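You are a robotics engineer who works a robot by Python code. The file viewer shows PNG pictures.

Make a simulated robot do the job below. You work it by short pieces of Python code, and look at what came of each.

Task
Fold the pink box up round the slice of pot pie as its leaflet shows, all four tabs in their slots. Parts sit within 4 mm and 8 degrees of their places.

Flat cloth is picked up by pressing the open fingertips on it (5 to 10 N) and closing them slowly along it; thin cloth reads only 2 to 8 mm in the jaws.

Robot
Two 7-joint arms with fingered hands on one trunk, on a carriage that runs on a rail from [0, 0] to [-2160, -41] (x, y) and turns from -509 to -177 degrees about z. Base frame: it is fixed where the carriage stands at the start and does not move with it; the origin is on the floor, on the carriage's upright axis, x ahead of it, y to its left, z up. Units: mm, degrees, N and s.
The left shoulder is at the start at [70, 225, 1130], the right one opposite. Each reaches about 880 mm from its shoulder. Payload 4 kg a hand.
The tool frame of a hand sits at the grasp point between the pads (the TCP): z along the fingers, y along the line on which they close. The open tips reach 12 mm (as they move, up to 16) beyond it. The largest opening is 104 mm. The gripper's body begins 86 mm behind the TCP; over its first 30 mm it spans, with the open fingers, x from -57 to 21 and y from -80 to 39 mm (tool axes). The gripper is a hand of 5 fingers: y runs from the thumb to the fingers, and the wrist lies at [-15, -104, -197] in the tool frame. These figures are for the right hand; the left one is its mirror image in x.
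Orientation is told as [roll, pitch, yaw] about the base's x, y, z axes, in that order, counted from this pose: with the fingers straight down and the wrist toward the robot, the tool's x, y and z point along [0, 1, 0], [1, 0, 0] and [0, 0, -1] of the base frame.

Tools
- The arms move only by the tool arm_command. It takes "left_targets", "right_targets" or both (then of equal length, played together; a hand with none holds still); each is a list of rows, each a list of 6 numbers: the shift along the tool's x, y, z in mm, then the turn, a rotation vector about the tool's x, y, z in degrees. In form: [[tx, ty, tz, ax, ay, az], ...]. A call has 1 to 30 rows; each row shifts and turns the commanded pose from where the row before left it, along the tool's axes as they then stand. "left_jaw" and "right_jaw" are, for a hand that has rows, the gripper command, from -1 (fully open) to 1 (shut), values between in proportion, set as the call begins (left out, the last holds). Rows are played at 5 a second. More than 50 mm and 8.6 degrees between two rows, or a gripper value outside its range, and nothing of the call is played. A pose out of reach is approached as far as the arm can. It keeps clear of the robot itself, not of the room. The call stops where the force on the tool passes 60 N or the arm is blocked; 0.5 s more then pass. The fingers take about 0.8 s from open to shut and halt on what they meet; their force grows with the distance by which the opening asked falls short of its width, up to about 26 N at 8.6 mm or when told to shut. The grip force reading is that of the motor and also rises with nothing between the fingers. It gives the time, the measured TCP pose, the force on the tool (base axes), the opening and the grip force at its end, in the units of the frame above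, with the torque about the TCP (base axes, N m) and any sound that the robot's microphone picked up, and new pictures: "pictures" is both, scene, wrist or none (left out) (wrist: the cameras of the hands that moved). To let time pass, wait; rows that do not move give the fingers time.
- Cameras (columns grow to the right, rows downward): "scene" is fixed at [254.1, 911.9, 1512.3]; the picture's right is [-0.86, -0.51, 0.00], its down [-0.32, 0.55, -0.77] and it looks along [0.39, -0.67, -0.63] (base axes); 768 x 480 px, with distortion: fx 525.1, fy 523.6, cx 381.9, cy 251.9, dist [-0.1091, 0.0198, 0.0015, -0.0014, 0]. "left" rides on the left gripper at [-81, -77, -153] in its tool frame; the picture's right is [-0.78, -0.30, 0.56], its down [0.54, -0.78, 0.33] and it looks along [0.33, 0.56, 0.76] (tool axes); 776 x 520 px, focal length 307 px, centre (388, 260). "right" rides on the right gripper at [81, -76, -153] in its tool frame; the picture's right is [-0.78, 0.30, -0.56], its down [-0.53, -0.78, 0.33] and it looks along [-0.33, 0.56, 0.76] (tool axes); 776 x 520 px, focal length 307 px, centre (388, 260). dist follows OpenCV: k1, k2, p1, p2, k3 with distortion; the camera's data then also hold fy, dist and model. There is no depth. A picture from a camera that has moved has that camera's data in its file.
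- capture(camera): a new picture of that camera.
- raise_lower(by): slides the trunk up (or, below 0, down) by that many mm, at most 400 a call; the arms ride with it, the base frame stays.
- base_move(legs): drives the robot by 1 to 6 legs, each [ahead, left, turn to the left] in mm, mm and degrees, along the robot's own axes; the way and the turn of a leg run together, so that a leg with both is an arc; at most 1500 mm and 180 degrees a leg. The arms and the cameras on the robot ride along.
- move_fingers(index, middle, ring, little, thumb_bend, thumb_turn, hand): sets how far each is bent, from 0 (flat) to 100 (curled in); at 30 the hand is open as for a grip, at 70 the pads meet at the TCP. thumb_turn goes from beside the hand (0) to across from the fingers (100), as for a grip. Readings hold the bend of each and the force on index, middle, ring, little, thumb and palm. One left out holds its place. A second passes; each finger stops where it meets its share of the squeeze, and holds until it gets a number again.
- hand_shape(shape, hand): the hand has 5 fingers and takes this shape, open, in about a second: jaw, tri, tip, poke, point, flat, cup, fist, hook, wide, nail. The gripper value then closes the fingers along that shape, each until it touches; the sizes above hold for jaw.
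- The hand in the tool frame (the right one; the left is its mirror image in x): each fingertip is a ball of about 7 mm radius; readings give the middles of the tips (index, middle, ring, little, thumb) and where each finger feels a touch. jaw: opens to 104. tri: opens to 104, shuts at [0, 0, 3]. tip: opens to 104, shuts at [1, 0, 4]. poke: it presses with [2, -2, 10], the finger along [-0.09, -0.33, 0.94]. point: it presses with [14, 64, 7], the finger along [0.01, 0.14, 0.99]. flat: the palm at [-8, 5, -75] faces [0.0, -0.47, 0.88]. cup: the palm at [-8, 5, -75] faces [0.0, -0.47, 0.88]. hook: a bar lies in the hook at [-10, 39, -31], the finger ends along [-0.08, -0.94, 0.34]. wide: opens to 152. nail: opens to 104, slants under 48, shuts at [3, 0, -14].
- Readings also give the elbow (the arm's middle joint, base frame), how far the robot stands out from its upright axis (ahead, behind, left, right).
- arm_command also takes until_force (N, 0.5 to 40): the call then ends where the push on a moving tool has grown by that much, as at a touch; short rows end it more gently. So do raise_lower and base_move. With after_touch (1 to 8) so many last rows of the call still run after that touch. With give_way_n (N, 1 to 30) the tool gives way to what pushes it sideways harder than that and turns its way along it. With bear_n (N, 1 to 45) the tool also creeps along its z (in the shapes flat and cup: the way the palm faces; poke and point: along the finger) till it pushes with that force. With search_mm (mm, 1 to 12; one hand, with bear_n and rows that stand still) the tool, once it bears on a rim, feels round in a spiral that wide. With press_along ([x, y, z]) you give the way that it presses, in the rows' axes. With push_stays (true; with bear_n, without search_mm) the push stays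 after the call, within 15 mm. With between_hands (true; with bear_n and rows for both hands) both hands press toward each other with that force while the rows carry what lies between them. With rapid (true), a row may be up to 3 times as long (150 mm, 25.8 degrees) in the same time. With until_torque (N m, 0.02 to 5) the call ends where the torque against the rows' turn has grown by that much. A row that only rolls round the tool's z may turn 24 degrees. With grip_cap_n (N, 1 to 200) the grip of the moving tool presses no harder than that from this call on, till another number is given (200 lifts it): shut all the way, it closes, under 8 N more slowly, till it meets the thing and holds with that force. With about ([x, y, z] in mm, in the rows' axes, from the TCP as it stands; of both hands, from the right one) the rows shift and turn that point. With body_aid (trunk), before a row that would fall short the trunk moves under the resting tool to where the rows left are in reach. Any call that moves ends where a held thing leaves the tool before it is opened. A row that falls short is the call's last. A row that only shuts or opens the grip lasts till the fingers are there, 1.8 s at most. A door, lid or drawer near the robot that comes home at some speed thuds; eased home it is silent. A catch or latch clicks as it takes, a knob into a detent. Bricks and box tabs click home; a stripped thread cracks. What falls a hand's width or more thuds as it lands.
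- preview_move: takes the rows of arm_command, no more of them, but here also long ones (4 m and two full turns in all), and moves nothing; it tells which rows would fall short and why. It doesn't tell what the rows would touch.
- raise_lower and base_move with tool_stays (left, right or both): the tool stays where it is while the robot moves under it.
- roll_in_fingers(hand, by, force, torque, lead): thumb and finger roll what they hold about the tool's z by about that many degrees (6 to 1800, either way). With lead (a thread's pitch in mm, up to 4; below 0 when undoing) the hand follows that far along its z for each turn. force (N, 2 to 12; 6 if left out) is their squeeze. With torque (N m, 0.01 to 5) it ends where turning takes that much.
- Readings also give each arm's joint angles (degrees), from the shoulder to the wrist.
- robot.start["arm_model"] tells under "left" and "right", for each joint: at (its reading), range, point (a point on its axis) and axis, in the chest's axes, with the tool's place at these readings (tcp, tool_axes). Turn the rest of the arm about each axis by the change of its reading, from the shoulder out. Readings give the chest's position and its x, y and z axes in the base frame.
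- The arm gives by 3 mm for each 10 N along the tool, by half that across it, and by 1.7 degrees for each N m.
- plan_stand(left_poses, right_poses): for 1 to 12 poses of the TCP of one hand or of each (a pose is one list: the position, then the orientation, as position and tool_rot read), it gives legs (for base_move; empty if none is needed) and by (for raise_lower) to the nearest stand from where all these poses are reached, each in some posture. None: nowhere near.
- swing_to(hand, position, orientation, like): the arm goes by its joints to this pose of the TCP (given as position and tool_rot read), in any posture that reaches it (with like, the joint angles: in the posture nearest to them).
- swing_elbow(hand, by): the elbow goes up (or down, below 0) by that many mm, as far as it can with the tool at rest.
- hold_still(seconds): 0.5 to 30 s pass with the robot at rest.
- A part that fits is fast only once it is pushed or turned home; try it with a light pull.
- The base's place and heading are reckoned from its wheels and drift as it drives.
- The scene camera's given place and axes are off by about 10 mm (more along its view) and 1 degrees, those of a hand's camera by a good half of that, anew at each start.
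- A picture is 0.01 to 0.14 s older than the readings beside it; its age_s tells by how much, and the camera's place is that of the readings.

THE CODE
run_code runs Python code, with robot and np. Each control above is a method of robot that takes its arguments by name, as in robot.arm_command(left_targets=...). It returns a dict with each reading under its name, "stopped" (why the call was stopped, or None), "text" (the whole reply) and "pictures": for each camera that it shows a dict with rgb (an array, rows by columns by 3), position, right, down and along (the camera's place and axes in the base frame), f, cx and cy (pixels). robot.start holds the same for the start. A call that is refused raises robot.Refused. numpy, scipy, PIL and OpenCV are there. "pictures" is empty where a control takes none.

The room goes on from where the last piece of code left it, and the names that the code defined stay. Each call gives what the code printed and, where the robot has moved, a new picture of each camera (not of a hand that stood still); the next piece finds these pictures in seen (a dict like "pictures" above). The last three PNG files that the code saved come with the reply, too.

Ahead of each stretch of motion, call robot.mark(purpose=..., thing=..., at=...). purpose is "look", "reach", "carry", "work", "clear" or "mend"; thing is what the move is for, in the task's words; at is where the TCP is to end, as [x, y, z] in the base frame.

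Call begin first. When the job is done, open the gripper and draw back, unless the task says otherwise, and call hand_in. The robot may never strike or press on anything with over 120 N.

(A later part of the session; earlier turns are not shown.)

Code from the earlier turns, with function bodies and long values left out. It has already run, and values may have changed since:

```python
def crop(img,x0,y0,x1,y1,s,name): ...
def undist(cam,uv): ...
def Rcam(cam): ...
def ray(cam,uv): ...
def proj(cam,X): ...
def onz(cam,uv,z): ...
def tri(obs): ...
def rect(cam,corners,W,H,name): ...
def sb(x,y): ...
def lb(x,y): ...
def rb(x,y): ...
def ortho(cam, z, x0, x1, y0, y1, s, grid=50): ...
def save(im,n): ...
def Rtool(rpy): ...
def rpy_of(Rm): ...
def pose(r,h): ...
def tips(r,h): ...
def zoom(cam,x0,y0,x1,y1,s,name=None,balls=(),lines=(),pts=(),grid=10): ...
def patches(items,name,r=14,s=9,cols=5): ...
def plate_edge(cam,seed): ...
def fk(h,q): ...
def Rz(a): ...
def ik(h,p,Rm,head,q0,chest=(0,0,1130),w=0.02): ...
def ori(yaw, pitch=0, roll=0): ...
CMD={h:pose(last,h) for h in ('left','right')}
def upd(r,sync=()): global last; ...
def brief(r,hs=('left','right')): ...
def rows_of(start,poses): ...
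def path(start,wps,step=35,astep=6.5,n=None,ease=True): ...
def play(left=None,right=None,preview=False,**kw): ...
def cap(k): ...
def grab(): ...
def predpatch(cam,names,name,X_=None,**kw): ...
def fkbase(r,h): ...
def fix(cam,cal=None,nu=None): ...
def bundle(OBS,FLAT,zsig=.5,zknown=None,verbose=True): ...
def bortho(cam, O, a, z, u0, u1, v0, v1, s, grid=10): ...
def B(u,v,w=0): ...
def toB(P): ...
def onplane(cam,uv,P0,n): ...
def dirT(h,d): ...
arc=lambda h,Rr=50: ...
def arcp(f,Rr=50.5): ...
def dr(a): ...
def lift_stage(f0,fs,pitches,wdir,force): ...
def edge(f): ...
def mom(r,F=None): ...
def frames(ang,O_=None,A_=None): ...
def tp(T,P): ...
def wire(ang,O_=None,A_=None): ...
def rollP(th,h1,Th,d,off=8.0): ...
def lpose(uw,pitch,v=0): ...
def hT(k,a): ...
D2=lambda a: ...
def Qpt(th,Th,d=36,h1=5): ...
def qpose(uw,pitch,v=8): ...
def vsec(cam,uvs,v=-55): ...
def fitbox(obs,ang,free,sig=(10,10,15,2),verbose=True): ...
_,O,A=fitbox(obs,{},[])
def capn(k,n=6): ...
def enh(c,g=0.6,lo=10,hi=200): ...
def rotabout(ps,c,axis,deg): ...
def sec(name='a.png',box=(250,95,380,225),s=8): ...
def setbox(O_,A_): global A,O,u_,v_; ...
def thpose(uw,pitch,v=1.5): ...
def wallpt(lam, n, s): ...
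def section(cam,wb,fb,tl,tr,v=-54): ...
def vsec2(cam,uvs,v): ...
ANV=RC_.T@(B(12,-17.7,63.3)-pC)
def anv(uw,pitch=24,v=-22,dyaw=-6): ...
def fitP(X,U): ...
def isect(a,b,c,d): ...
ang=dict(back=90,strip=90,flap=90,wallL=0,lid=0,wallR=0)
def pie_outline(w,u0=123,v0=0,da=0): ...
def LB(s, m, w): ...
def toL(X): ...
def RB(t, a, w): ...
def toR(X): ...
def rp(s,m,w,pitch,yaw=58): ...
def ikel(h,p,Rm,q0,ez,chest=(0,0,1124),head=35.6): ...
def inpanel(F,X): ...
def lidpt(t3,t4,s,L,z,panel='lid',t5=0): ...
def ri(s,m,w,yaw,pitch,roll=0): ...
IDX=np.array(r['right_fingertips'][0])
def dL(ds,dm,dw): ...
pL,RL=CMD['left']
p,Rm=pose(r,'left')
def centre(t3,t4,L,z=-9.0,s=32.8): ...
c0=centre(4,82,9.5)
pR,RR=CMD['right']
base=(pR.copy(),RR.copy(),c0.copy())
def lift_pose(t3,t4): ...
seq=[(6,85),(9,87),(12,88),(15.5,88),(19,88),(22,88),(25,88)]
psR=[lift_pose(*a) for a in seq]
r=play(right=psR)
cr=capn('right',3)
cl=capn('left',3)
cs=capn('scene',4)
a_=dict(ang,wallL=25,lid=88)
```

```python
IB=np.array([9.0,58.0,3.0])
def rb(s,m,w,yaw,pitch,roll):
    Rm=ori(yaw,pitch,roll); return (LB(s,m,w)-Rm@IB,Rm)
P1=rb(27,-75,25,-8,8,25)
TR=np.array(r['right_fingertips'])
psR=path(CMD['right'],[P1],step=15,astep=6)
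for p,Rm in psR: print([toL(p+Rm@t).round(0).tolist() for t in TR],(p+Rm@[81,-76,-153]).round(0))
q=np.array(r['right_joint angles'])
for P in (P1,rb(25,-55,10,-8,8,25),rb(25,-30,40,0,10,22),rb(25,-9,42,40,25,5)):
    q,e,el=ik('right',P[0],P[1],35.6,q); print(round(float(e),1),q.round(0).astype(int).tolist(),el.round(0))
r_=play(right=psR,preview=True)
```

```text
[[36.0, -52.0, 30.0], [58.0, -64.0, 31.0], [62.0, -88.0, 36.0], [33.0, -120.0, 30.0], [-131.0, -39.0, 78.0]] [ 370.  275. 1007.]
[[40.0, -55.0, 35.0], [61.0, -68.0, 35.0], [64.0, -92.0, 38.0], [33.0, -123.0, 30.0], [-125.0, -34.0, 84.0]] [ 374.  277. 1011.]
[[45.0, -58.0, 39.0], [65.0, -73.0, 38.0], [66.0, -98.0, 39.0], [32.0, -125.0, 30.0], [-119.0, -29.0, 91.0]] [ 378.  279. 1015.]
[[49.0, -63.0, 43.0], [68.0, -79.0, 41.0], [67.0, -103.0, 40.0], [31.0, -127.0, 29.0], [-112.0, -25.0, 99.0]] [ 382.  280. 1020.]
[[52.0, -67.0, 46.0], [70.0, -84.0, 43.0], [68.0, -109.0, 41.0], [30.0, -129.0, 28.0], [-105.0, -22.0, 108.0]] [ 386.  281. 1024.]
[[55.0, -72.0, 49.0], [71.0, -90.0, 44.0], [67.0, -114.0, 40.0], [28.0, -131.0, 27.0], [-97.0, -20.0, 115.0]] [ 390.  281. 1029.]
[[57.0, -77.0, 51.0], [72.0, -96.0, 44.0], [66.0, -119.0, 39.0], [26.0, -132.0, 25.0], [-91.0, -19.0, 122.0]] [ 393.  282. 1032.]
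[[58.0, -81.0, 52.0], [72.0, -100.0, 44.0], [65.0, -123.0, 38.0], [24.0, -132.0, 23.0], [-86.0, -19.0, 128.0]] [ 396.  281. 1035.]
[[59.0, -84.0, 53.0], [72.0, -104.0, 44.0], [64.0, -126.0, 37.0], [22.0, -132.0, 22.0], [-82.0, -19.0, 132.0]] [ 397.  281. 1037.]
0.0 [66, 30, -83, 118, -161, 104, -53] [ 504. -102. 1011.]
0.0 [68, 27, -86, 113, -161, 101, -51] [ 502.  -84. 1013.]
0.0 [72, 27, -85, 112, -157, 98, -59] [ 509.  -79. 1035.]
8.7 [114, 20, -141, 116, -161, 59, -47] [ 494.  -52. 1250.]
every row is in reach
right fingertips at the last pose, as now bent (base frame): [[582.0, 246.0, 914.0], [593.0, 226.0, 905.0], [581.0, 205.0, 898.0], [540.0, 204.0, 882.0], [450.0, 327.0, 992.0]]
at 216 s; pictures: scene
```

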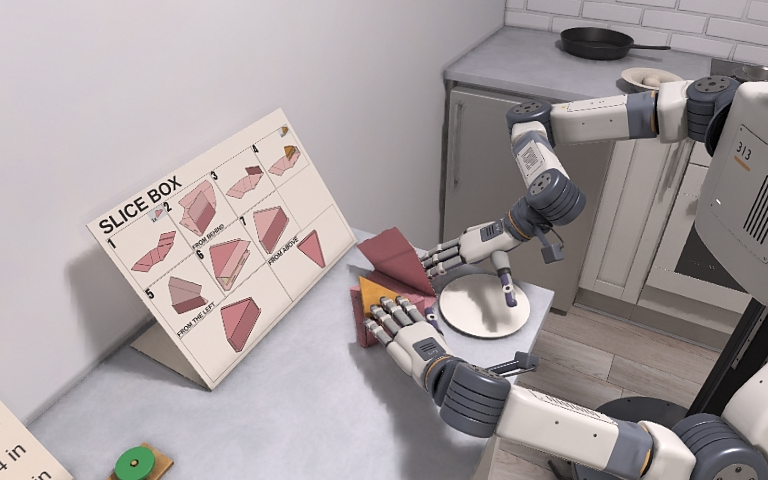

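```python
robot.mark(purpose='mend',thing='pink box (take the lid at its foot with the fingertip side)',at=P1[0].round(0).tolist())
pL,RL=CMD['left']
cL=pL+RL@np.array([55,77,-32.5])
axL=RL@np.array([0,0.9,0.42])
cand=[rotabout((pL,RL),cL,axL,sg*1.6) for sg in (1,-1)]
cand=min(cand,key=lambda P:(P[0]+P[1]@ANV)[2])
print('index change',(cand[0]+cand[1]@ANV-(pL+RL@ANV)).round(1))
psL=path(CMD['left'],[cand],n=4)
r=play(left=psL,right=psR)
brief(r)
r=upd(robot.move_fingers(index=31,little=0,hand='right'))
brief(r); print(r['right_bend'],r['right_fingertips']); print([toL(t).round(1).tolist() for t in tips(r,'right')])
cr=capn('right',3); cl=capn('left',3); cs=capn('scene',4)
a_=dict(ang,wallL=4,lid=68)
zoom(fix(cr),240,30,560,300,3.3,'r.png',lines=wire(a_))
zoom(fix(cl),300,0,580,260,3.8,'l.png',lines=wire(a_),balls=[(t,7) for t in tips(r,'right')[:2]])
```

```text
index change [ 0.1  0.1 -1.8]
t 218.2 stopped: None
left [504.6, 427.2, 847.3] [1.9, -25.8, -35.0] F [0.4, 0.4, 3.0] w 39.1 ff [1.2, 0.0, 0.2, 1.4, 0.0, 0.0] q [42.7, 15.2, -22.7, 72.1, 77.0, -67.7, -56.2]
right [491.8, 257.3, 876.5] [25.0, -8.0, -7.9] F [-0.4, 0.3, -0.6] w 159.4 ff [0.0, 0.0, 0.1, 0.0, 0.0, 0.1] q [82.3, 29.5, -99.6, 118.1, -150.4, 98.1, -39.2]
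  | left_touch: [[-11.9, 86.2, -30.1], -, [31.6, 82.3, -30.0], [55.2, 76.8, -32.2], -]
  | left joints allow a turn about the tool's z of: [70.0, -130.0]
  | right joints allow a turn about the tool's z of: [290.0, -30.0]
t 219.6 stopped: None
left [504.7, 427.2, 847.3] [1.9, -25.7, -35.0] F [0.2, -0.1, 3.5] w 39.1 ff [1.3, 0.0, 0.3, 1.3, 0.0, 0.0] q [42.7, 15.2, -22.8, 72.1, 77.0, -67.7, -56.2]
right [492.0, 257.1, 876.5] [24.8, -8.0, -7.9] F [-0.3, 0.2, 0.0] w 154.4 ff [0.1, 0.1, 0.0, 0.0, 0.1, 0.0] q [82.3, 29.5, -99.6, 118.1, -150.4, 98.1, -39.4]
  | left_mean force: [-0.07, -0.44, 2.78]
  | left_touch: [[-11.9, 86.0, -30.4], -, [31.5, 82.2, -30.2], [54.8, 75.9, -31.2], -]
  | right_mean force: [0.21, -0.03, 0.08]
[19.0, 0.0, 1.0, 14.0, 23.0, 3.0] [[6.9, 73.5, -5.0], [-11.0, 106.2, -19.8], [-33.5, 96.9, -23.6], [-50.8, 66.6, -26.8], [108.8, -35.9, -84.3]]
[[39.0, -82.3, 33.3], [70.1, -105.4, 43.7], [61.3, -127.3, 36.5], [31.6, -143.7, 28.0], [-84.0, -20.6, 131.7]]
at 220 s; pictures: scene, right, r.png, l.png
```

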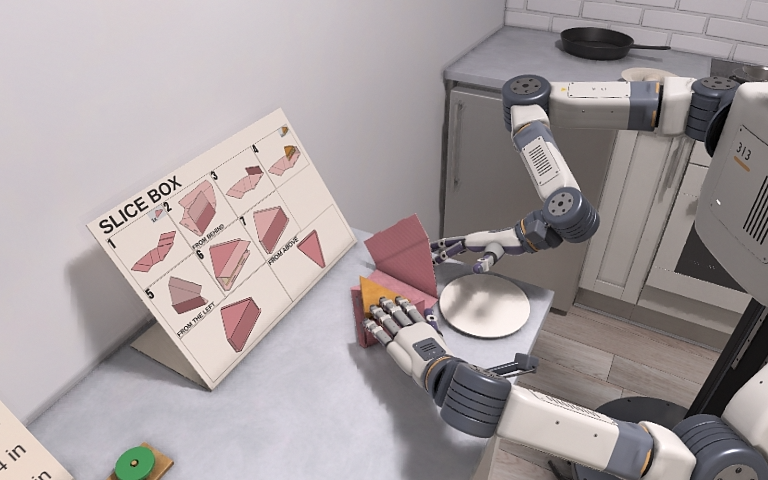

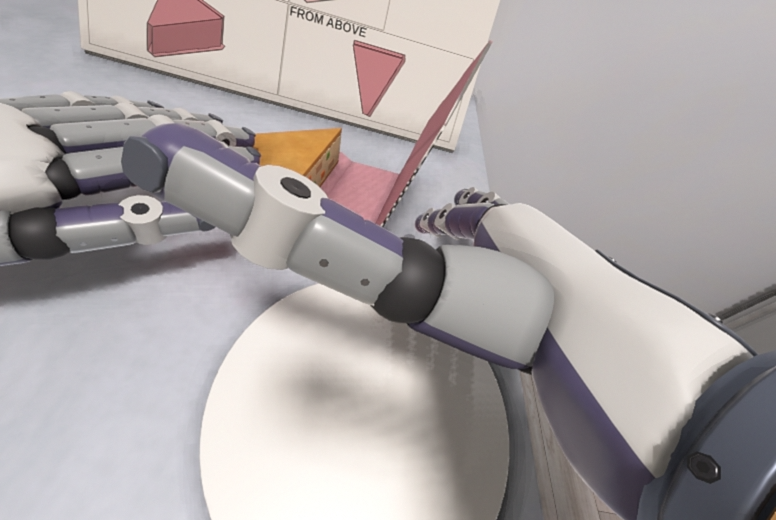

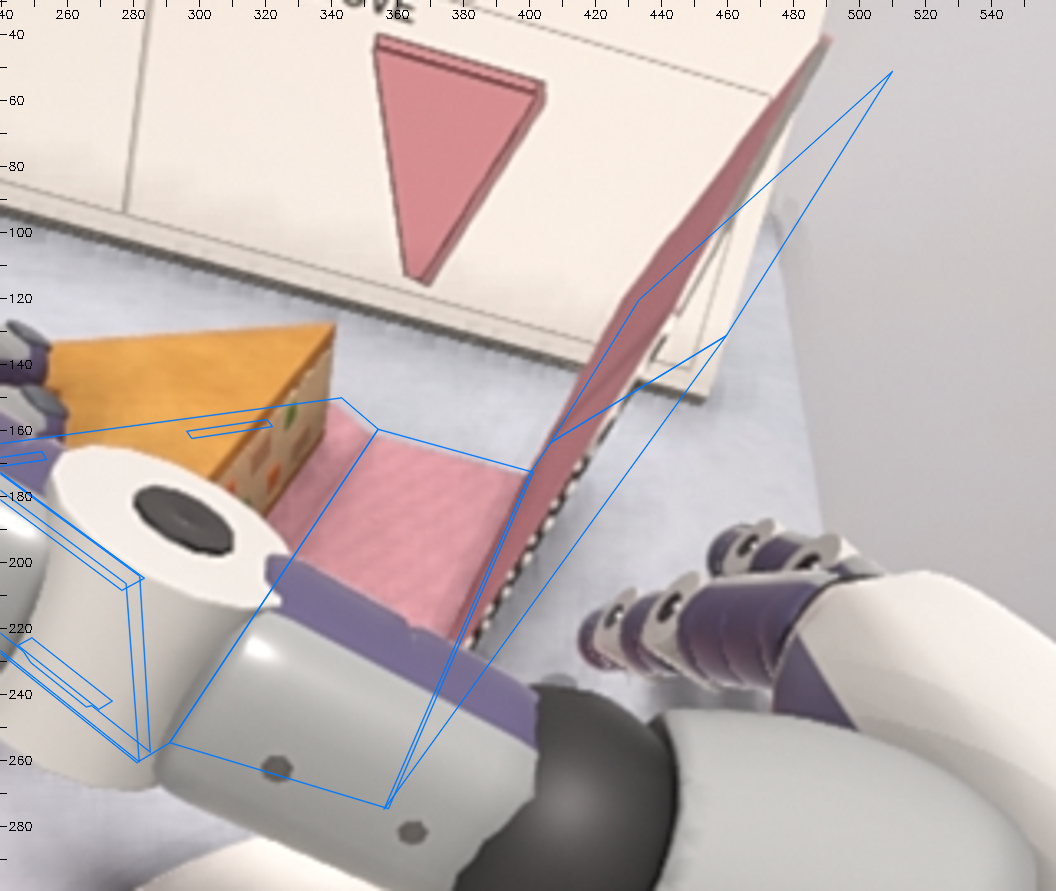

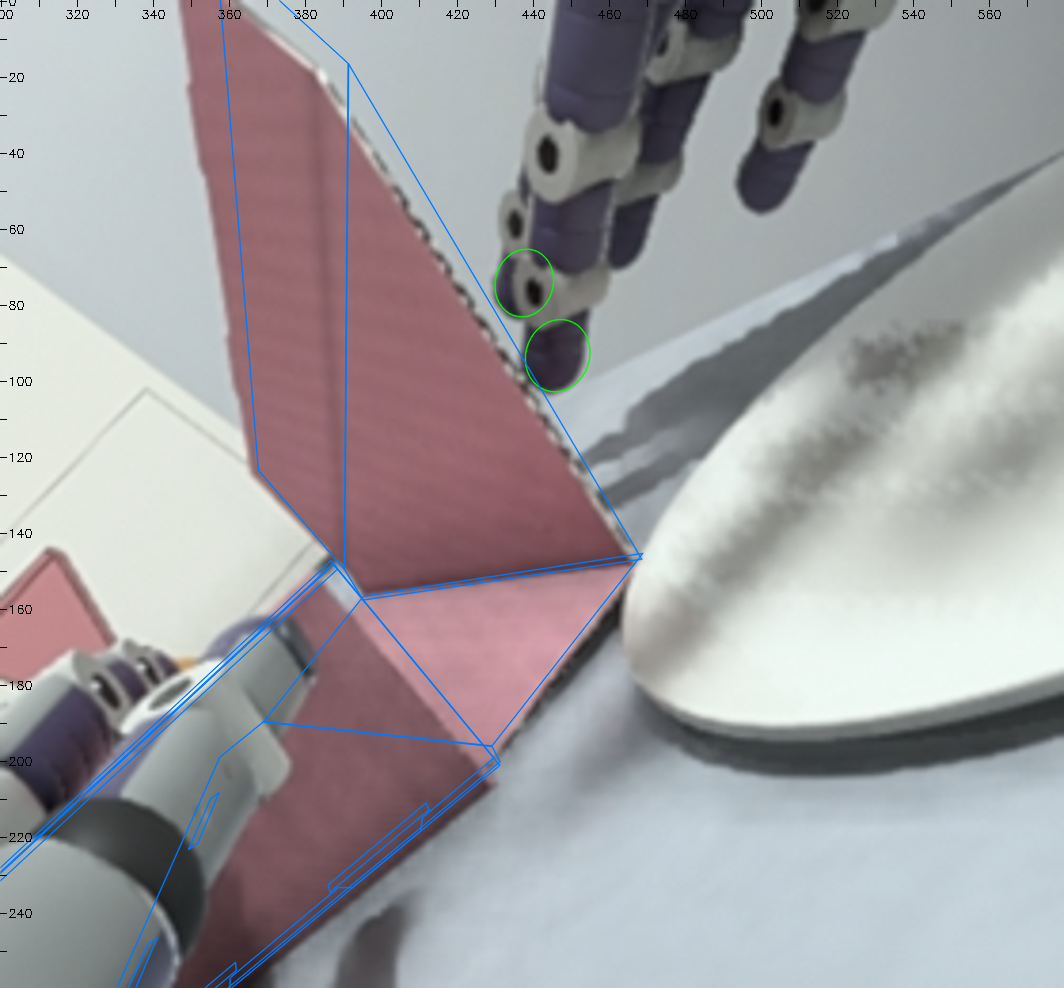

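```python
obs=[(cr,(353.5,160),'floor',(137.5,-5.5)),(cr,(399.5,173),'wallL',(155.5,-51.6)),(cr,(490,41),'wallR',(147.3,-205.5)),(cr,(428.5,120),'wallR',(207,-80.5)),
 (cl,(466,146.5),'wallL',(26.5,-102.1)),(cl,(430,205),'floor',(-1.5,-54.5,-1)),(cl,(383.5,19),'lid',(103,-184)),(cl,(366,123),'wallR',(207,-80.5))]
a_,O_,A_=fitbox(obs,dict(ang,wallL=4,lid=70),['wallL','lid'],sig=(5,5,0.5,1))
print(O,A)
zoom(fix(cs),340,200,460,360,6,'s.png',lines=wire(a_,O_,A_))
```

```text
{'back': 90.0, 'strip': 90.0, 'flap': 90.0, 'wallL': 3.6, 'lid': 72.3, 'wallR': 0.0} [552.2 393.6 861.1] -28.71 res [[-1.0, 0.0], [0.1, 0.7], [2.6, -0.8], [0.9, -0.5], [2.8, 0.6], [0.2, 0.1], [-0.5, 1.2], [-0.2, 1.5]]
[553.43766331 391.08745855 860.8       ] -28.11862220106537
at 220 s; pictures: s.png
```

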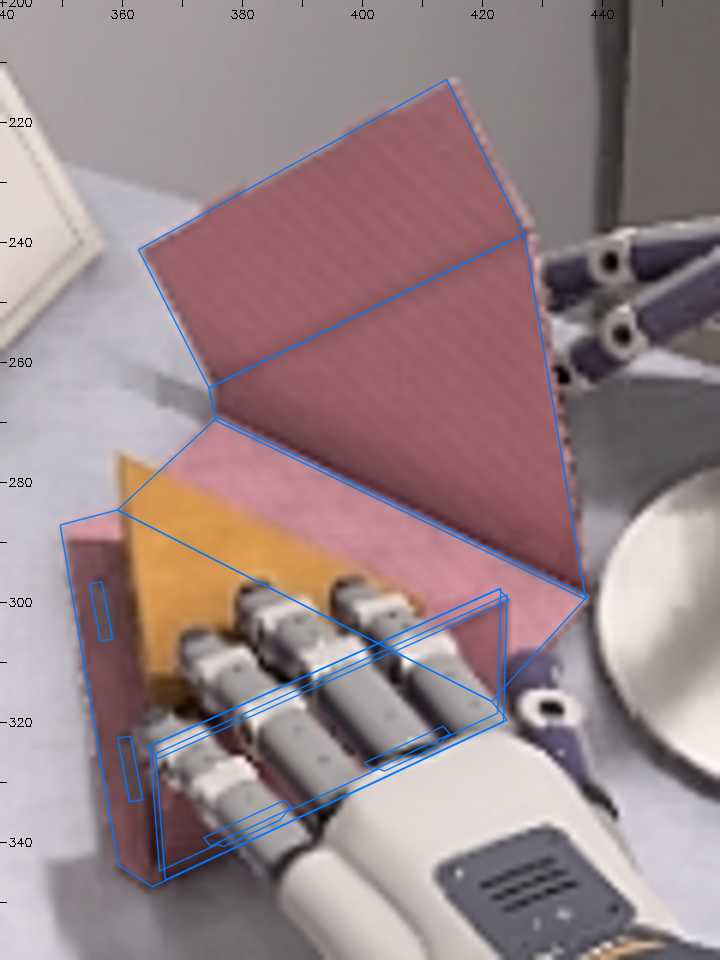

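```python
setbox(np.array([552.4,393.4,860.8]),-28.6)
IB=np.array([6.0,58.0,3.0])
robot.mark(purpose='reach',thing='pink box (foot of the lid)',at=rb(25,-58,10,-8,8,25)[0].round(0).tolist())
psR=path(CMD['right'],[rb(25,-73,15,-8,8,25),rb(25,-66,11.5,-8,8,25)],step=6)
r=play(right=psR)
brief(r,['right']); print(r['right_bend'],r['right_fingertips']); T=[toL(t).round(1) for t in tips(r,'right')]; print([t.tolist() for t in T])
pR,RR=CMD['right']; dw=9.5-T[0][2]; ds=25-T[0][0]; m0=T[0][1]
ms=np.arange(m0+3,-53.5,1.8)
psR=[(pR+dL(ds*min(1,(i+1)/2),m-m0,dw*min(1,(i+1)/2)),RR) for i,m in enumerate(ms)]
r=play(right=psR,until_force=2.2)
brief(r); print(r['right_bend'],r['right_fingertips']); print([toL(t).round(1).tolist() for t in tips(r,'right')])
cr=capn('right',3); cl=capn('left',3); cs=capn('scene',4)
a_=dict(ang,wallL=4,lid=80)
zoom(fix(cr),300,30,560,300,3.3,'r.png',lines=wire(a_),balls=[(t,7) for t in tips(r,'right')[:2]])
zoom(fix(cl),300,0,580,260,3.8,'l.png',lines=wire(a_),balls=[(t,7) for t in tips(r,'right')[:2]])
```

```text
t 220.9 stopped: None
right [489.6, 272.5, 863.6] [24.9, -8.0, -7.8] F [0.3, -0.6, 0.6] w 149.0 ff [0.0, 0.0, 0.0, 0.0, 0.1, 0.0] q [83.2, 26.2, -103.4, 114.6, -150.3, 95.9, -36.4]
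  | left_touch: [[-12.2, 86.0, -30.1], -, [32.0, 82.2, -29.6], [55.0, 75.6, -31.9], -]
  | right joints allow a turn about the tool's z of: [290.0, -30.0]
[31.0, 0.0, 1.0, 0.0, 23.0, 3.0] [[6.0, 57.6, 3.4], [-11.0, 106.2, -19.8], [-33.5, 96.9, -23.6], [-53.9, 76.3, -36.0], [108.8, -35.9, -84.3]]
[[22.6, -66.3, 10.3], [68.5, -91.9, 30.8], [59.9, -113.9, 23.5], [38.9, -137.4, 23.3], [-86.5, -8.9, 118.9]]
t 223.2 stopped: stopped in row 6 (right hand): the force on the tool changed by as much as was asked; the commanded pose now lies on the row's line, as far along as the tool got
left [504.6, 427.7, 847.4] [2.0, -26.1, -34.8] F [0.1, -0.3, 1.7] w 38.9 ff [1.1, 0.0, 0.2, 0.1, 0.0, 0.0] q [42.2, 15.2, -22.6, 72.0, 77.1, -67.1, -56.9]
right [494.8, 285.9, 862.7] [25.0, -7.9, -8.0] F [0.6, -0.2, -0.1] w 144.9 ff [0.5, 0.0, 0.0, 0.1, 0.0, 0.0] q [83.2, 24.8, -103.1, 111.8, -149.9, 94.8, -37.1]
  | left_touch: [[-12.4, 83.4, -29.6], -, -, -, -]
  | right_touch: [[12.7, 47.0, 7.2], -, -, -, -]
  | right joints allow a turn about the tool's z of: [290.0, -30.0]
  | stopped in row 6 (right hand): the force on the tool changed by as much as was asked; the commanded pose now lies on the row's line, as far along as the tool got
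[37.0, 0.0, 1.0, 0.0, 23.0, 3.0] [[5.7, 46.6, 5.9], [-11.0, 106.2, -19.8], [-33.5, 96.9, -23.6], [-53.8, 77.3, -38.4], [108.8, -35.9, -84.3]]
[[15.5, -51.6, 5.4], [72.0, -78.4, 29.7], [63.3, -100.3, 22.4], [42.9, -124.6, 24.5], [-82.7, 5.0, 118.2]]
at 224 s; pictures: scene, right, r.png, l.png
```

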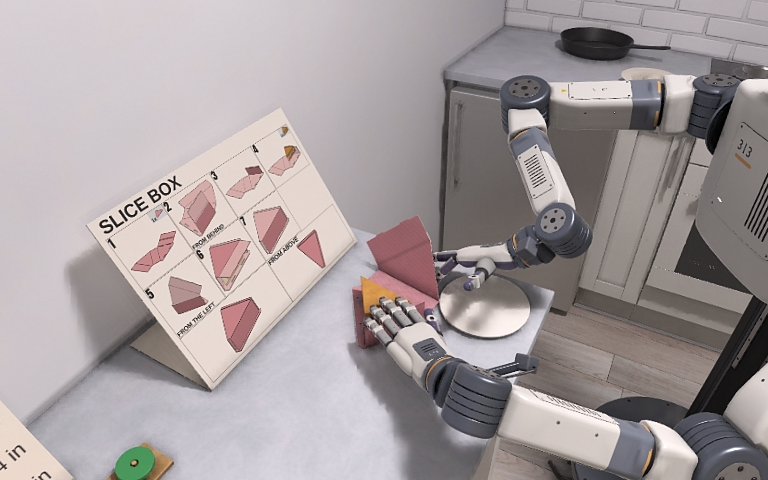

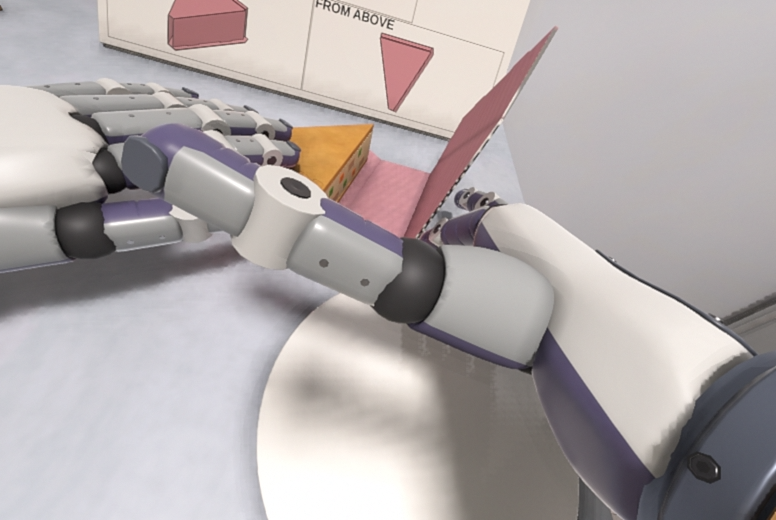

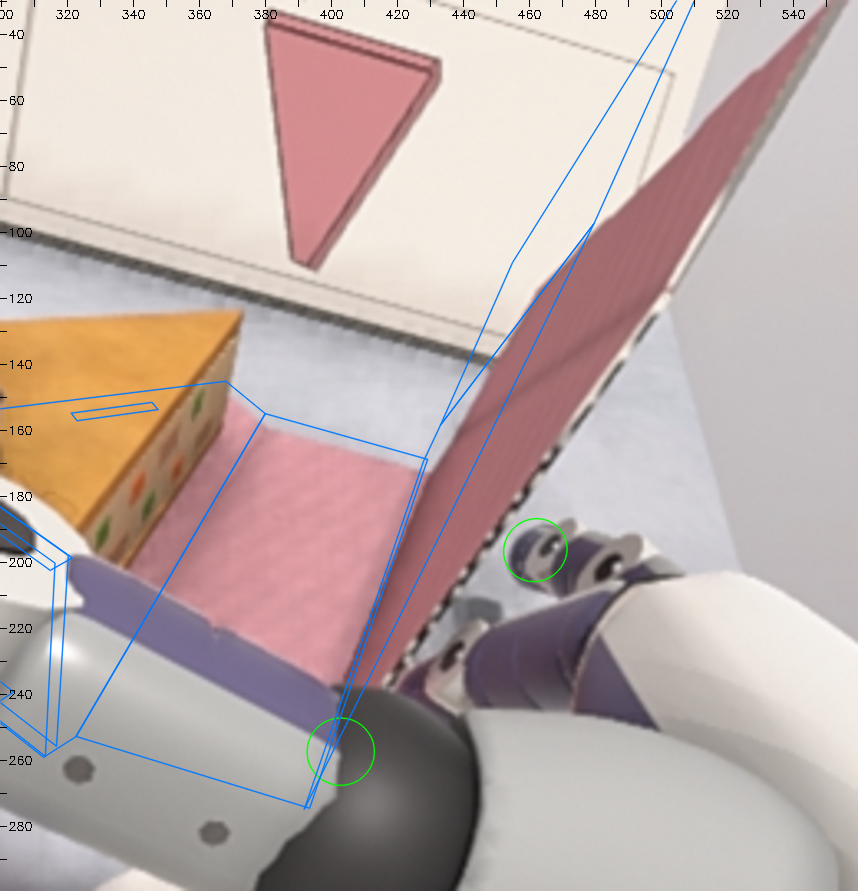

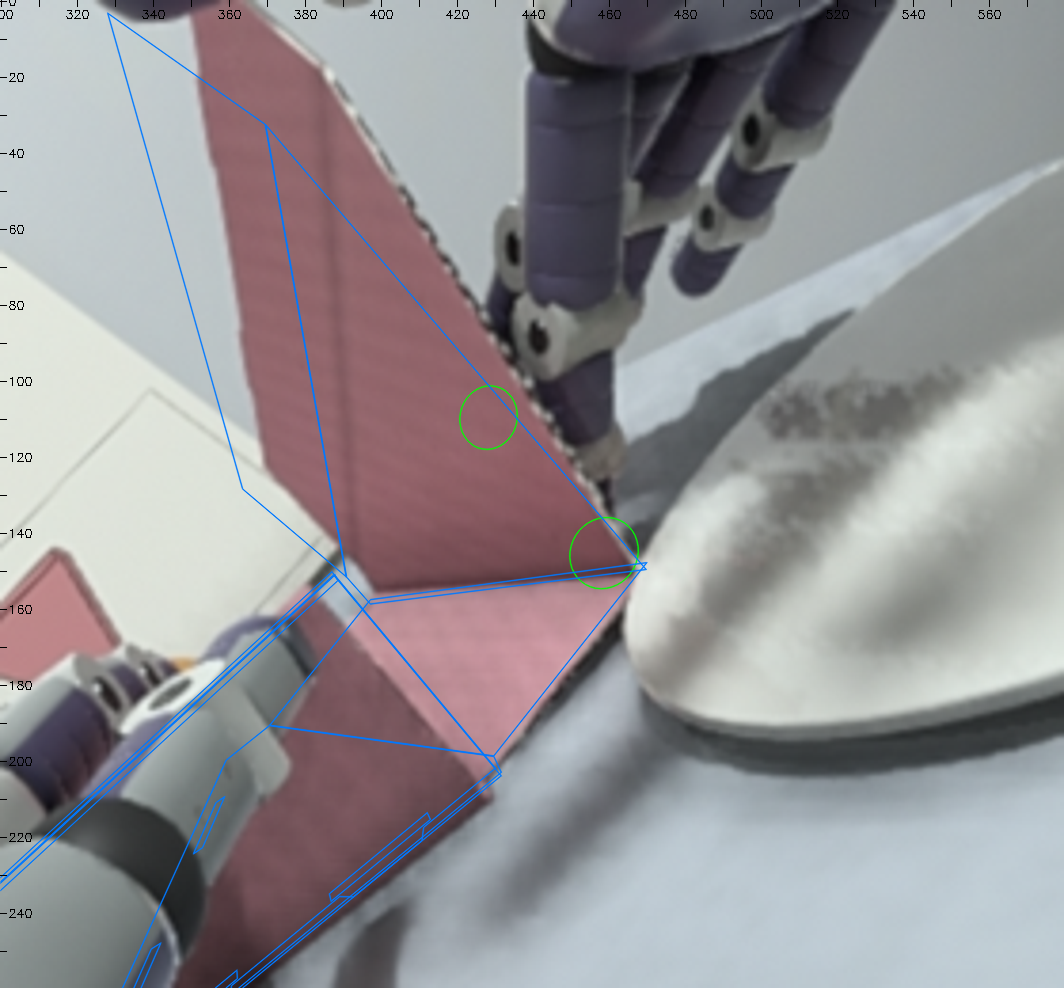

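```python
zoom(cs,340,200,460,360,6,'s.png')
zoom(cl,360,120,480,230,8,'l.png')
obs=[(cr,(380,159.5),'floor',(137.5,-5.5)),(cr,(429.5,173.5),'wallL',(155.5,-51.6)),(cr,(556,27),'wallR',(147.3,-205.5)),(cr,(462,118),'wallR',(207,-80.5)),
 (cl,(468,150),'wallL',(26.5,-102.1)),(cl,(429,209),'floor',(-1.5,-54.5,-1)),(cl,(385,17),'lid',(103,-184)),(cl,(369,121),'wallR',(207,-80.5)),(cl,(398,154.5),'wallL',(155.5,-51.6)),(cl,(381.5,155.5),'back',(-50.5,-53.5,-1.8))]
a_,O_,A_=fitbox(obs,dict(ang,wallL=4,lid=70),['wallL','lid','back'],sig=(8,8,0.5,3))
print(O,A)
```

```text
{'back': 88.7, 'strip': 90.0, 'flap': 90.0, 'wallL': 3.0, 'lid': 73.0, 'wallR': 0.0} [550.2 397.4 861.9] -30.8 res [[-0.2, -2.9], [-0.4, -1.0], [1.0, -5.2], [0.8, -2.0], [3.3, 0.6], [0.6, 0.5], [0.7, 2.3], [1.6, 1.5], [1.9, 1.6], [0.1, -0.0]]
[552.4 393.4 860.8] -28.6
at 224 s; pictures: s.png, l.png
```

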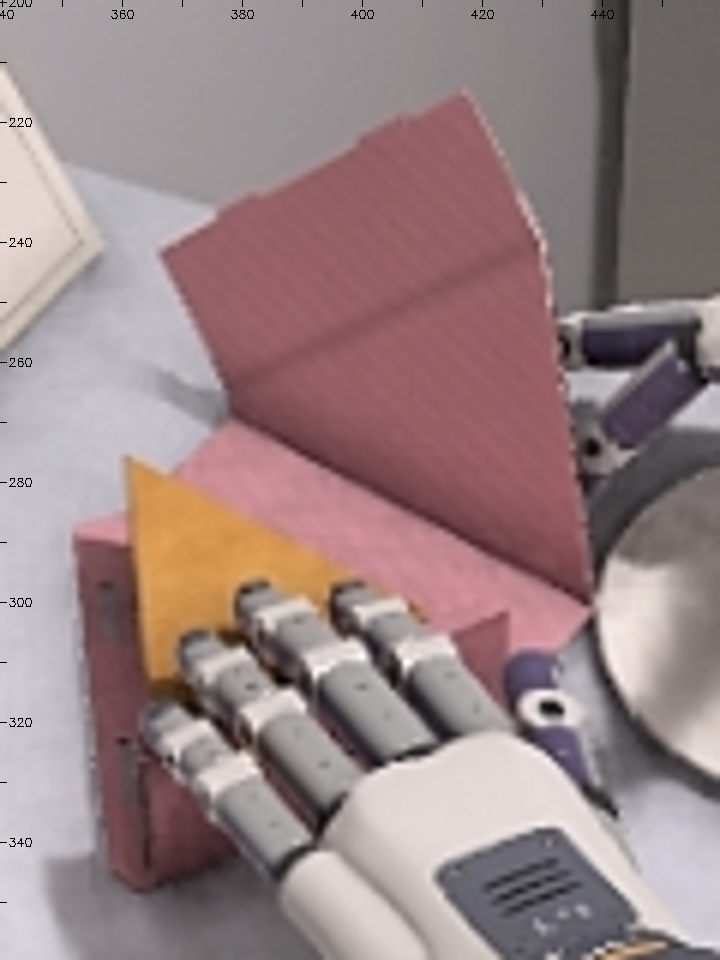

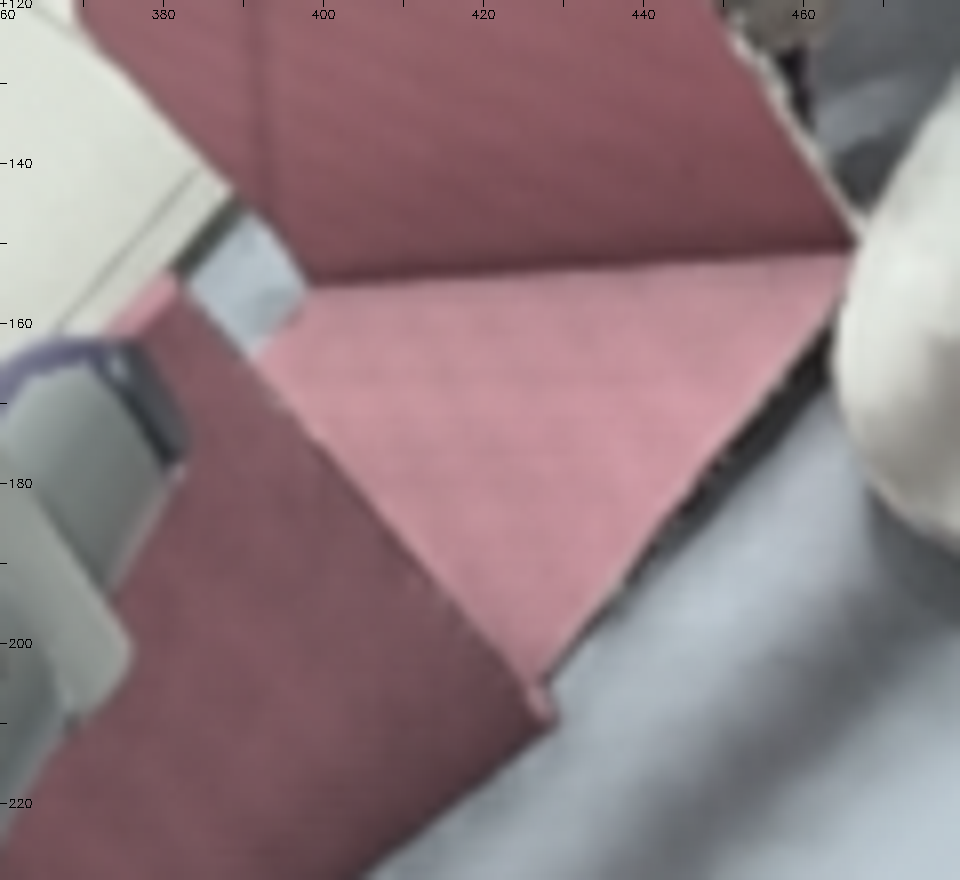

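```python
obs2=obs+[(cs,(438.3,301),'wallL',(26.5,-102.1)),(cs,(378.7,269.3),'wallL',(155.5,-51.6)),(cs,(417,214.5),'wallR',(147.3,-205.5)),(cs,(366.5,242),'wallR',(207,-80.5)),(cs,(352,287),'floor',(141,12.5)),(cs,(358.5,345.5),'floor',(11.5,63.5))]
a_,O_,A_=fitbox(obs2,dict(ang,wallL=4,lid=70),['wallL','lid'],sig=(8,8,0.3,3))
a3,O3,A3=fitbox(obs2[10:],dict(ang,wallL=4,lid=72),['lid'],sig=(8,8,0.3,3))
C=tp(frames(a_,O_,A_)['wallL'],[(26.5,-102.1)])[0]; print(C, np.hypot(*(C[:2]-[448.5,265])))
print(tri([(fix(cl),(468,150)),(fix(cs),(438.3,301))]))
zoom(cs,415,275,465,325,18,'s.png')
zoom(cr,240,220,560,520,3,'r.png')
```

```text
{'back': 90.0, 'strip': 90.0, 'flap': 90.0, 'wallL': 3.3, 'lid': 72.6, 'wallR': 0.0} [550.3 397.4 861.7] -30.73 res [[-0.3, -2.7], [-0.5, -1.2], [1.1, -5.2], [0.6, -2.2], [3.2, 0.6], [0.8, 0.7], [0.7, 2.4], [1.4, 1.7], [1.7, 1.7], [0.3, -0.2], [0.8, 0.4], [-0.1, 0.6], [-0.0, -0.1], [-0.5, -0.4], [-0.5, 0.2], [0.0, -1.0]]
{'back': 90.0, 'strip': 90.0, 'flap': 90.0, 'wallL': 4.0, 'lid': 71.0, 'wallR': 0.0} [549.1 394.4 859.6] -29.37 res [[1.0, -0.5], [-0.8, 0.8], [0.0, -0.7], [-1.3, -0.1], [-0.5, 1.0], [2.0, -0.5]]
[520.94241707 296.19908823 864.5379803 ] 78.87513484841188
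(array([521.76264809, 297.58969575, 866.41214721]), [[-0.0, 0.1], [0.0, -0.0]])
at 224 s; pictures: s.png, r.png
```

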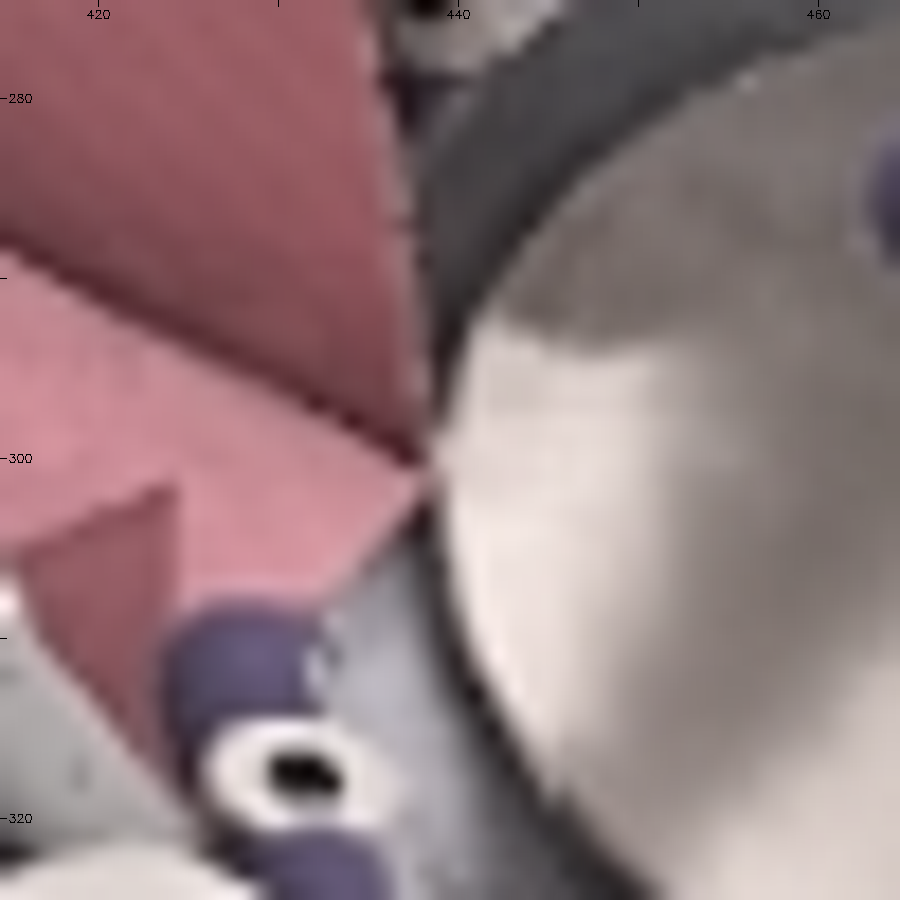

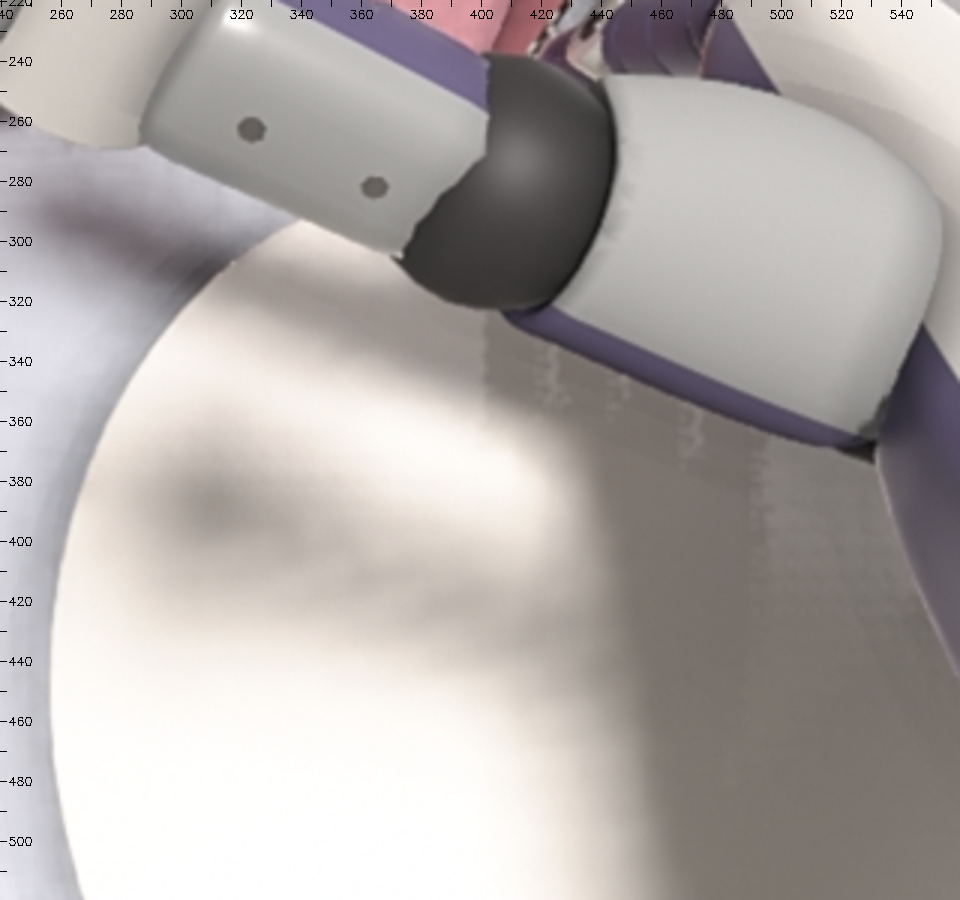

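```python
setbox(np.array([550.0,396.8,860.8]),-30.5)
print([toB(t).round(1).tolist() for t in tips(r,'left')], toL(tips(r,'right')[0]).round(1))
IL=np.array([-12.4,95.5,-25.0])
def li(u,v,w,dyaw=1,pitch=25,roll=1):
    Rm=ori(A+dyaw,pitch,roll); return (B(u,v,w)-Rm@IL,Rm)
pL,RL=CMD['left']; pR,RR=CMD['right']
psL=path(CMD['left'],[(pL+[0,0,5],RL),li(7,-3,63,dyaw=0)],n=7)
psR=[(pR+dL(3.5*f,3.8*f,1.0*f),RR) for f in (0,0,0.15,0.4,0.7,0.9,1)]
robot.mark(purpose='mend',thing='pink box (nudge it clear of the plate)',at=psR[-1][0].round(0).tolist())
r=play(left=psL,right=psR)
brief(r); print(r['right_bend'],r['right_fingertips']); print([toL(t).round(1).tolist() for t in tips(r,'right')]); print([toB(t).round(1).tolist() for t in tips(r,'left')])
cr=capn('right',3); cl=capn('left',3); cs=capn('scene',5)
a_=dict(ang,wallL=3.5,lid=73)
zoom(fix(cs),340,200,460,360,6,'s.png',lines=wire(a_))
zoom(fix(cl),320,0,540,260,4,'l.png',lines=wire(a_),balls=[(t,7) for t in tips(r,'right')[:1]])
```

```text
[[20.1, -15.1, 51.1], [31.5, 7.1, 51.3], [24.9, 29.5, 52.4], [0.2, 51.9, 54.7], [-27.2, -41.3, 52.3]] [ 22.  -54.4   5.4]
t 225.5 stopped: None
left [496.8, 440.5, 860.6] [1.0, -25.1, -30.7] F [0.3, -0.4, -0.2] w 38.8 ff [0.0, 0.0, 0.1, 0.0, 0.0, 0.0] q [42.1, 16.9, -22.2, 75.1, 74.8, -67.0, -51.0]
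right [497.7, 285.5, 865.0] [24.9, -8.0, -8.0] F [0.0, 0.1, -0.6] w 149.4 ff [0.3, 0.0, 0.0, 0.0, 0.0, 0.0] q [83.4, 25.0, -103.0, 111.4, -149.8, 94.2, -37.6]
  | right_touch: [[12.3, 58.8, 3.9], -, -, -, -]
  | left joints allow a turn about the tool's z of: [80.0, -130.0]
  | right joints allow a turn about the tool's z of: [290.0, -30.0]
[30.0, 0.0, 1.0, 0.0, 23.0, 3.0] [[6.6, 58.1, 2.7], [-11.0, 106.2, -19.8], [-33.5, 96.9, -23.6], [-53.8, 77.3, -38.4], [108.8, -35.9, -84.3]]
[[35.8, -54.7, 12.6], [82.2, -79.2, 32.2], [74.2, -101.4, 24.9], [54.6, -126.4, 27.0], [-75.3, -0.8, 120.3]]
[[8.5, -2.3, 63.2], [19.0, 20.7, 62.8], [11.0, 42.7, 63.7], [-15.9, 65.0, 66.4], [-36.4, -31.4, 65.7]]
at 225 s; pictures: scene, right, left, s.png, l.png
```

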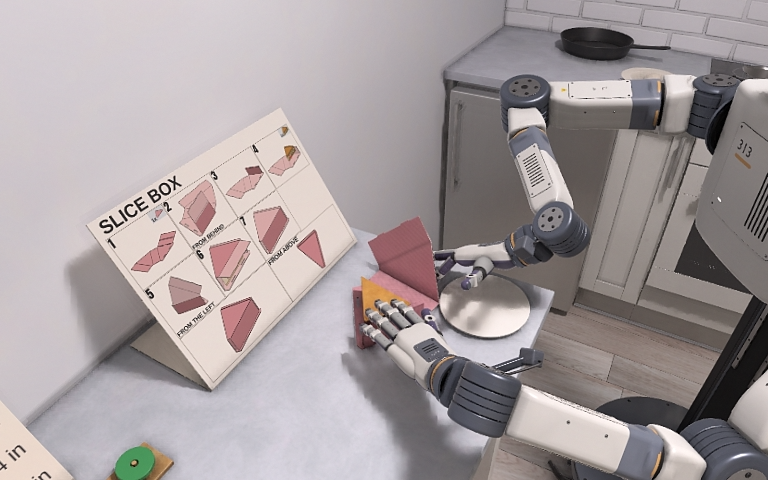

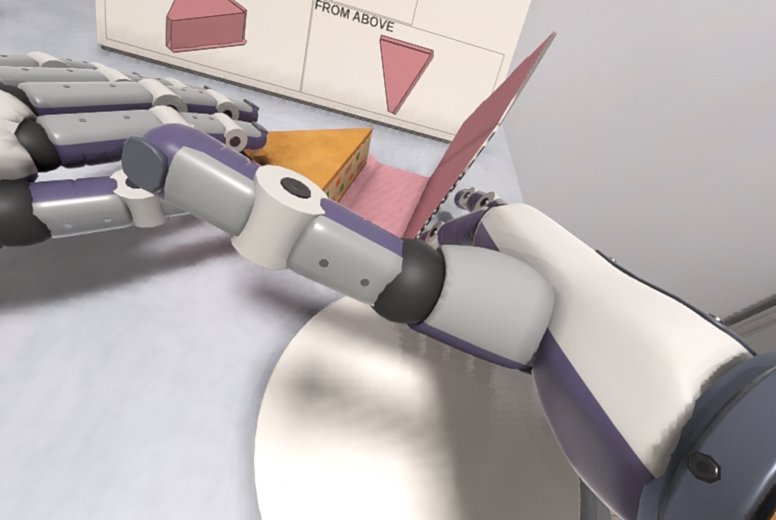

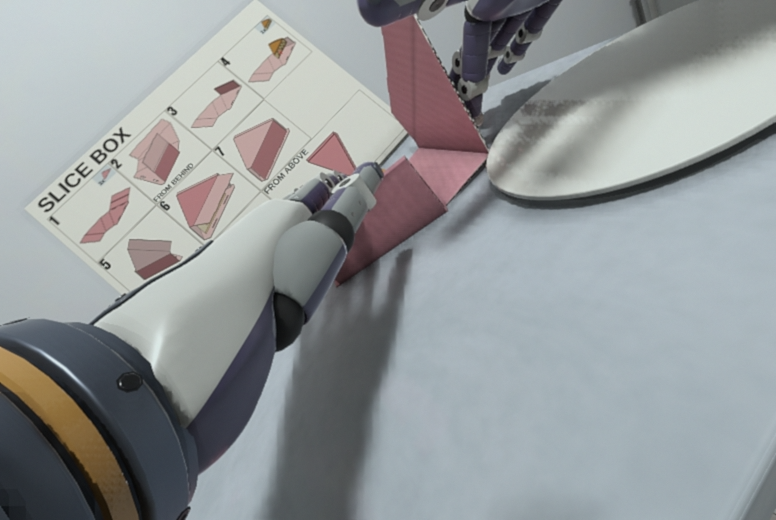

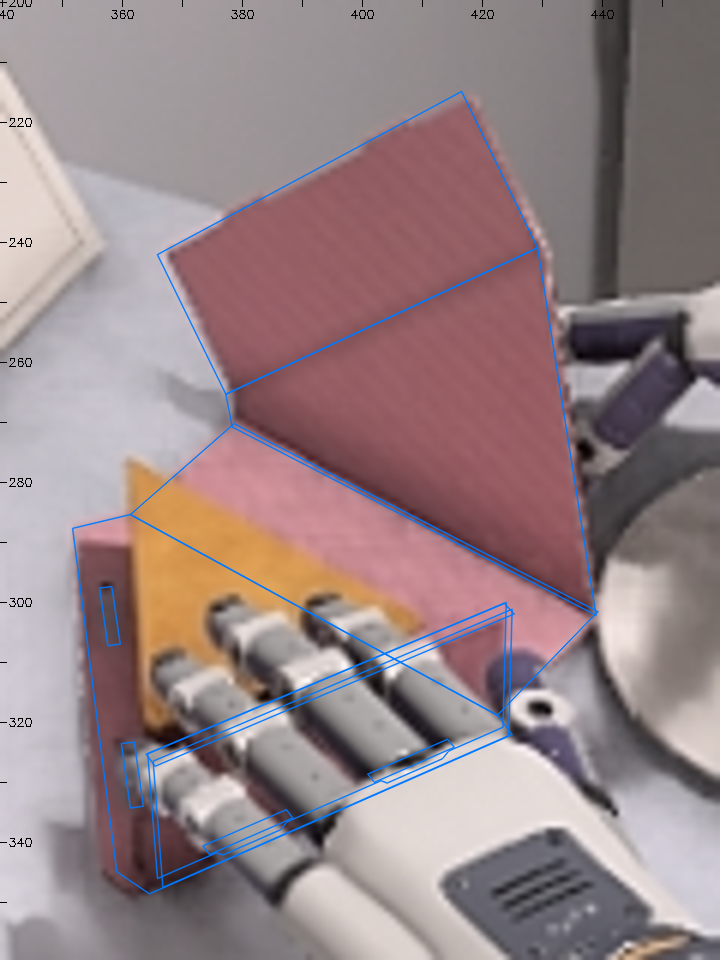

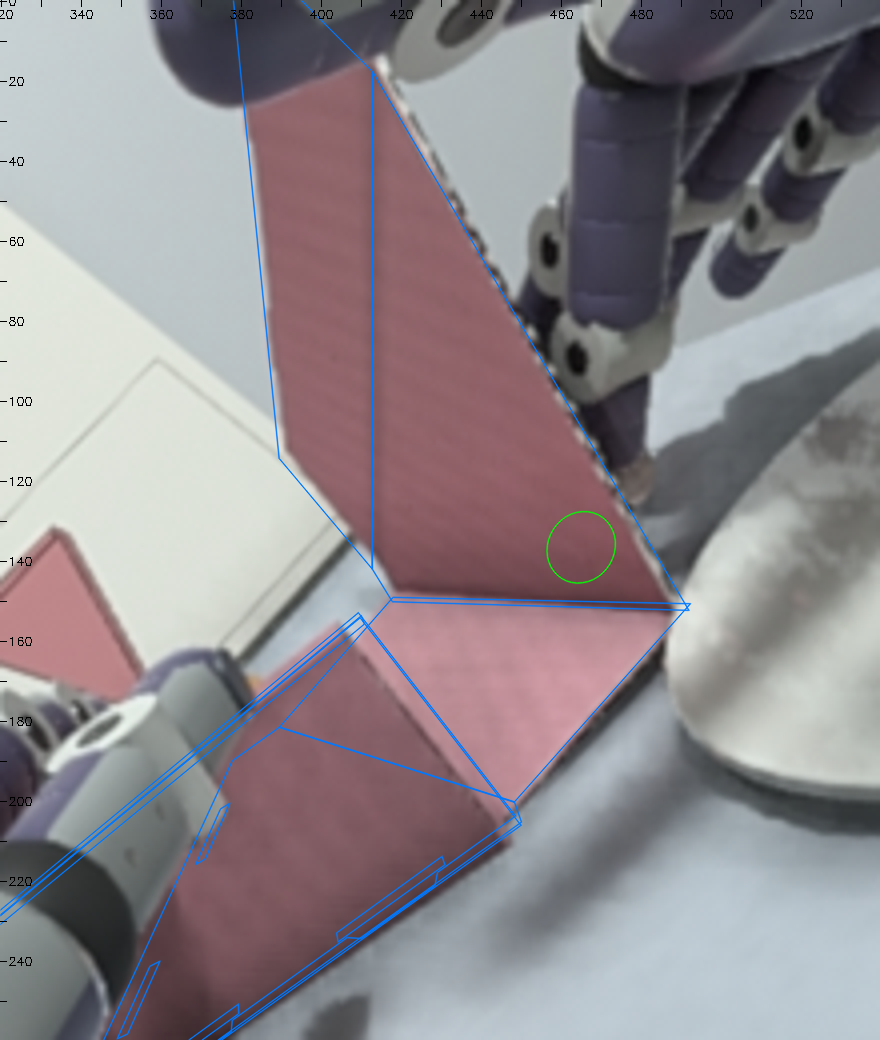

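```python
c=robot.capture('right'); print(list(c.keys())[:60]); print(c['text'][:1500])
```

```text
Traceback (most recent call last):
  File "code177", line 2, in <module>
    c=robot.capture('right'); print(list(c.keys())[:60]); print(c['text'][:1500])
TypeError: Robot.__getattr__.<locals>.call() takes 0 positional arguments but 1 was given
at 225 s; pictures: none, as the robot has not moved
```

```python
c=robot.capture(camera='right'); print(list(c.keys())[:60]); print(c['text'][:1800])
cr=cap('right')
p,Rm=pose(r,'right')
zoom(fix(cr),370,170,510,290,7,'r.png',balls=[(p+Rm@[6.6,58.1,2.7],7),(p+Rm@[5.7,46.6,5.9],7)])
```

```text
['stopped', 'text', 'taken', 'pictures']
taken
at 225 s; pictures: r.png
```

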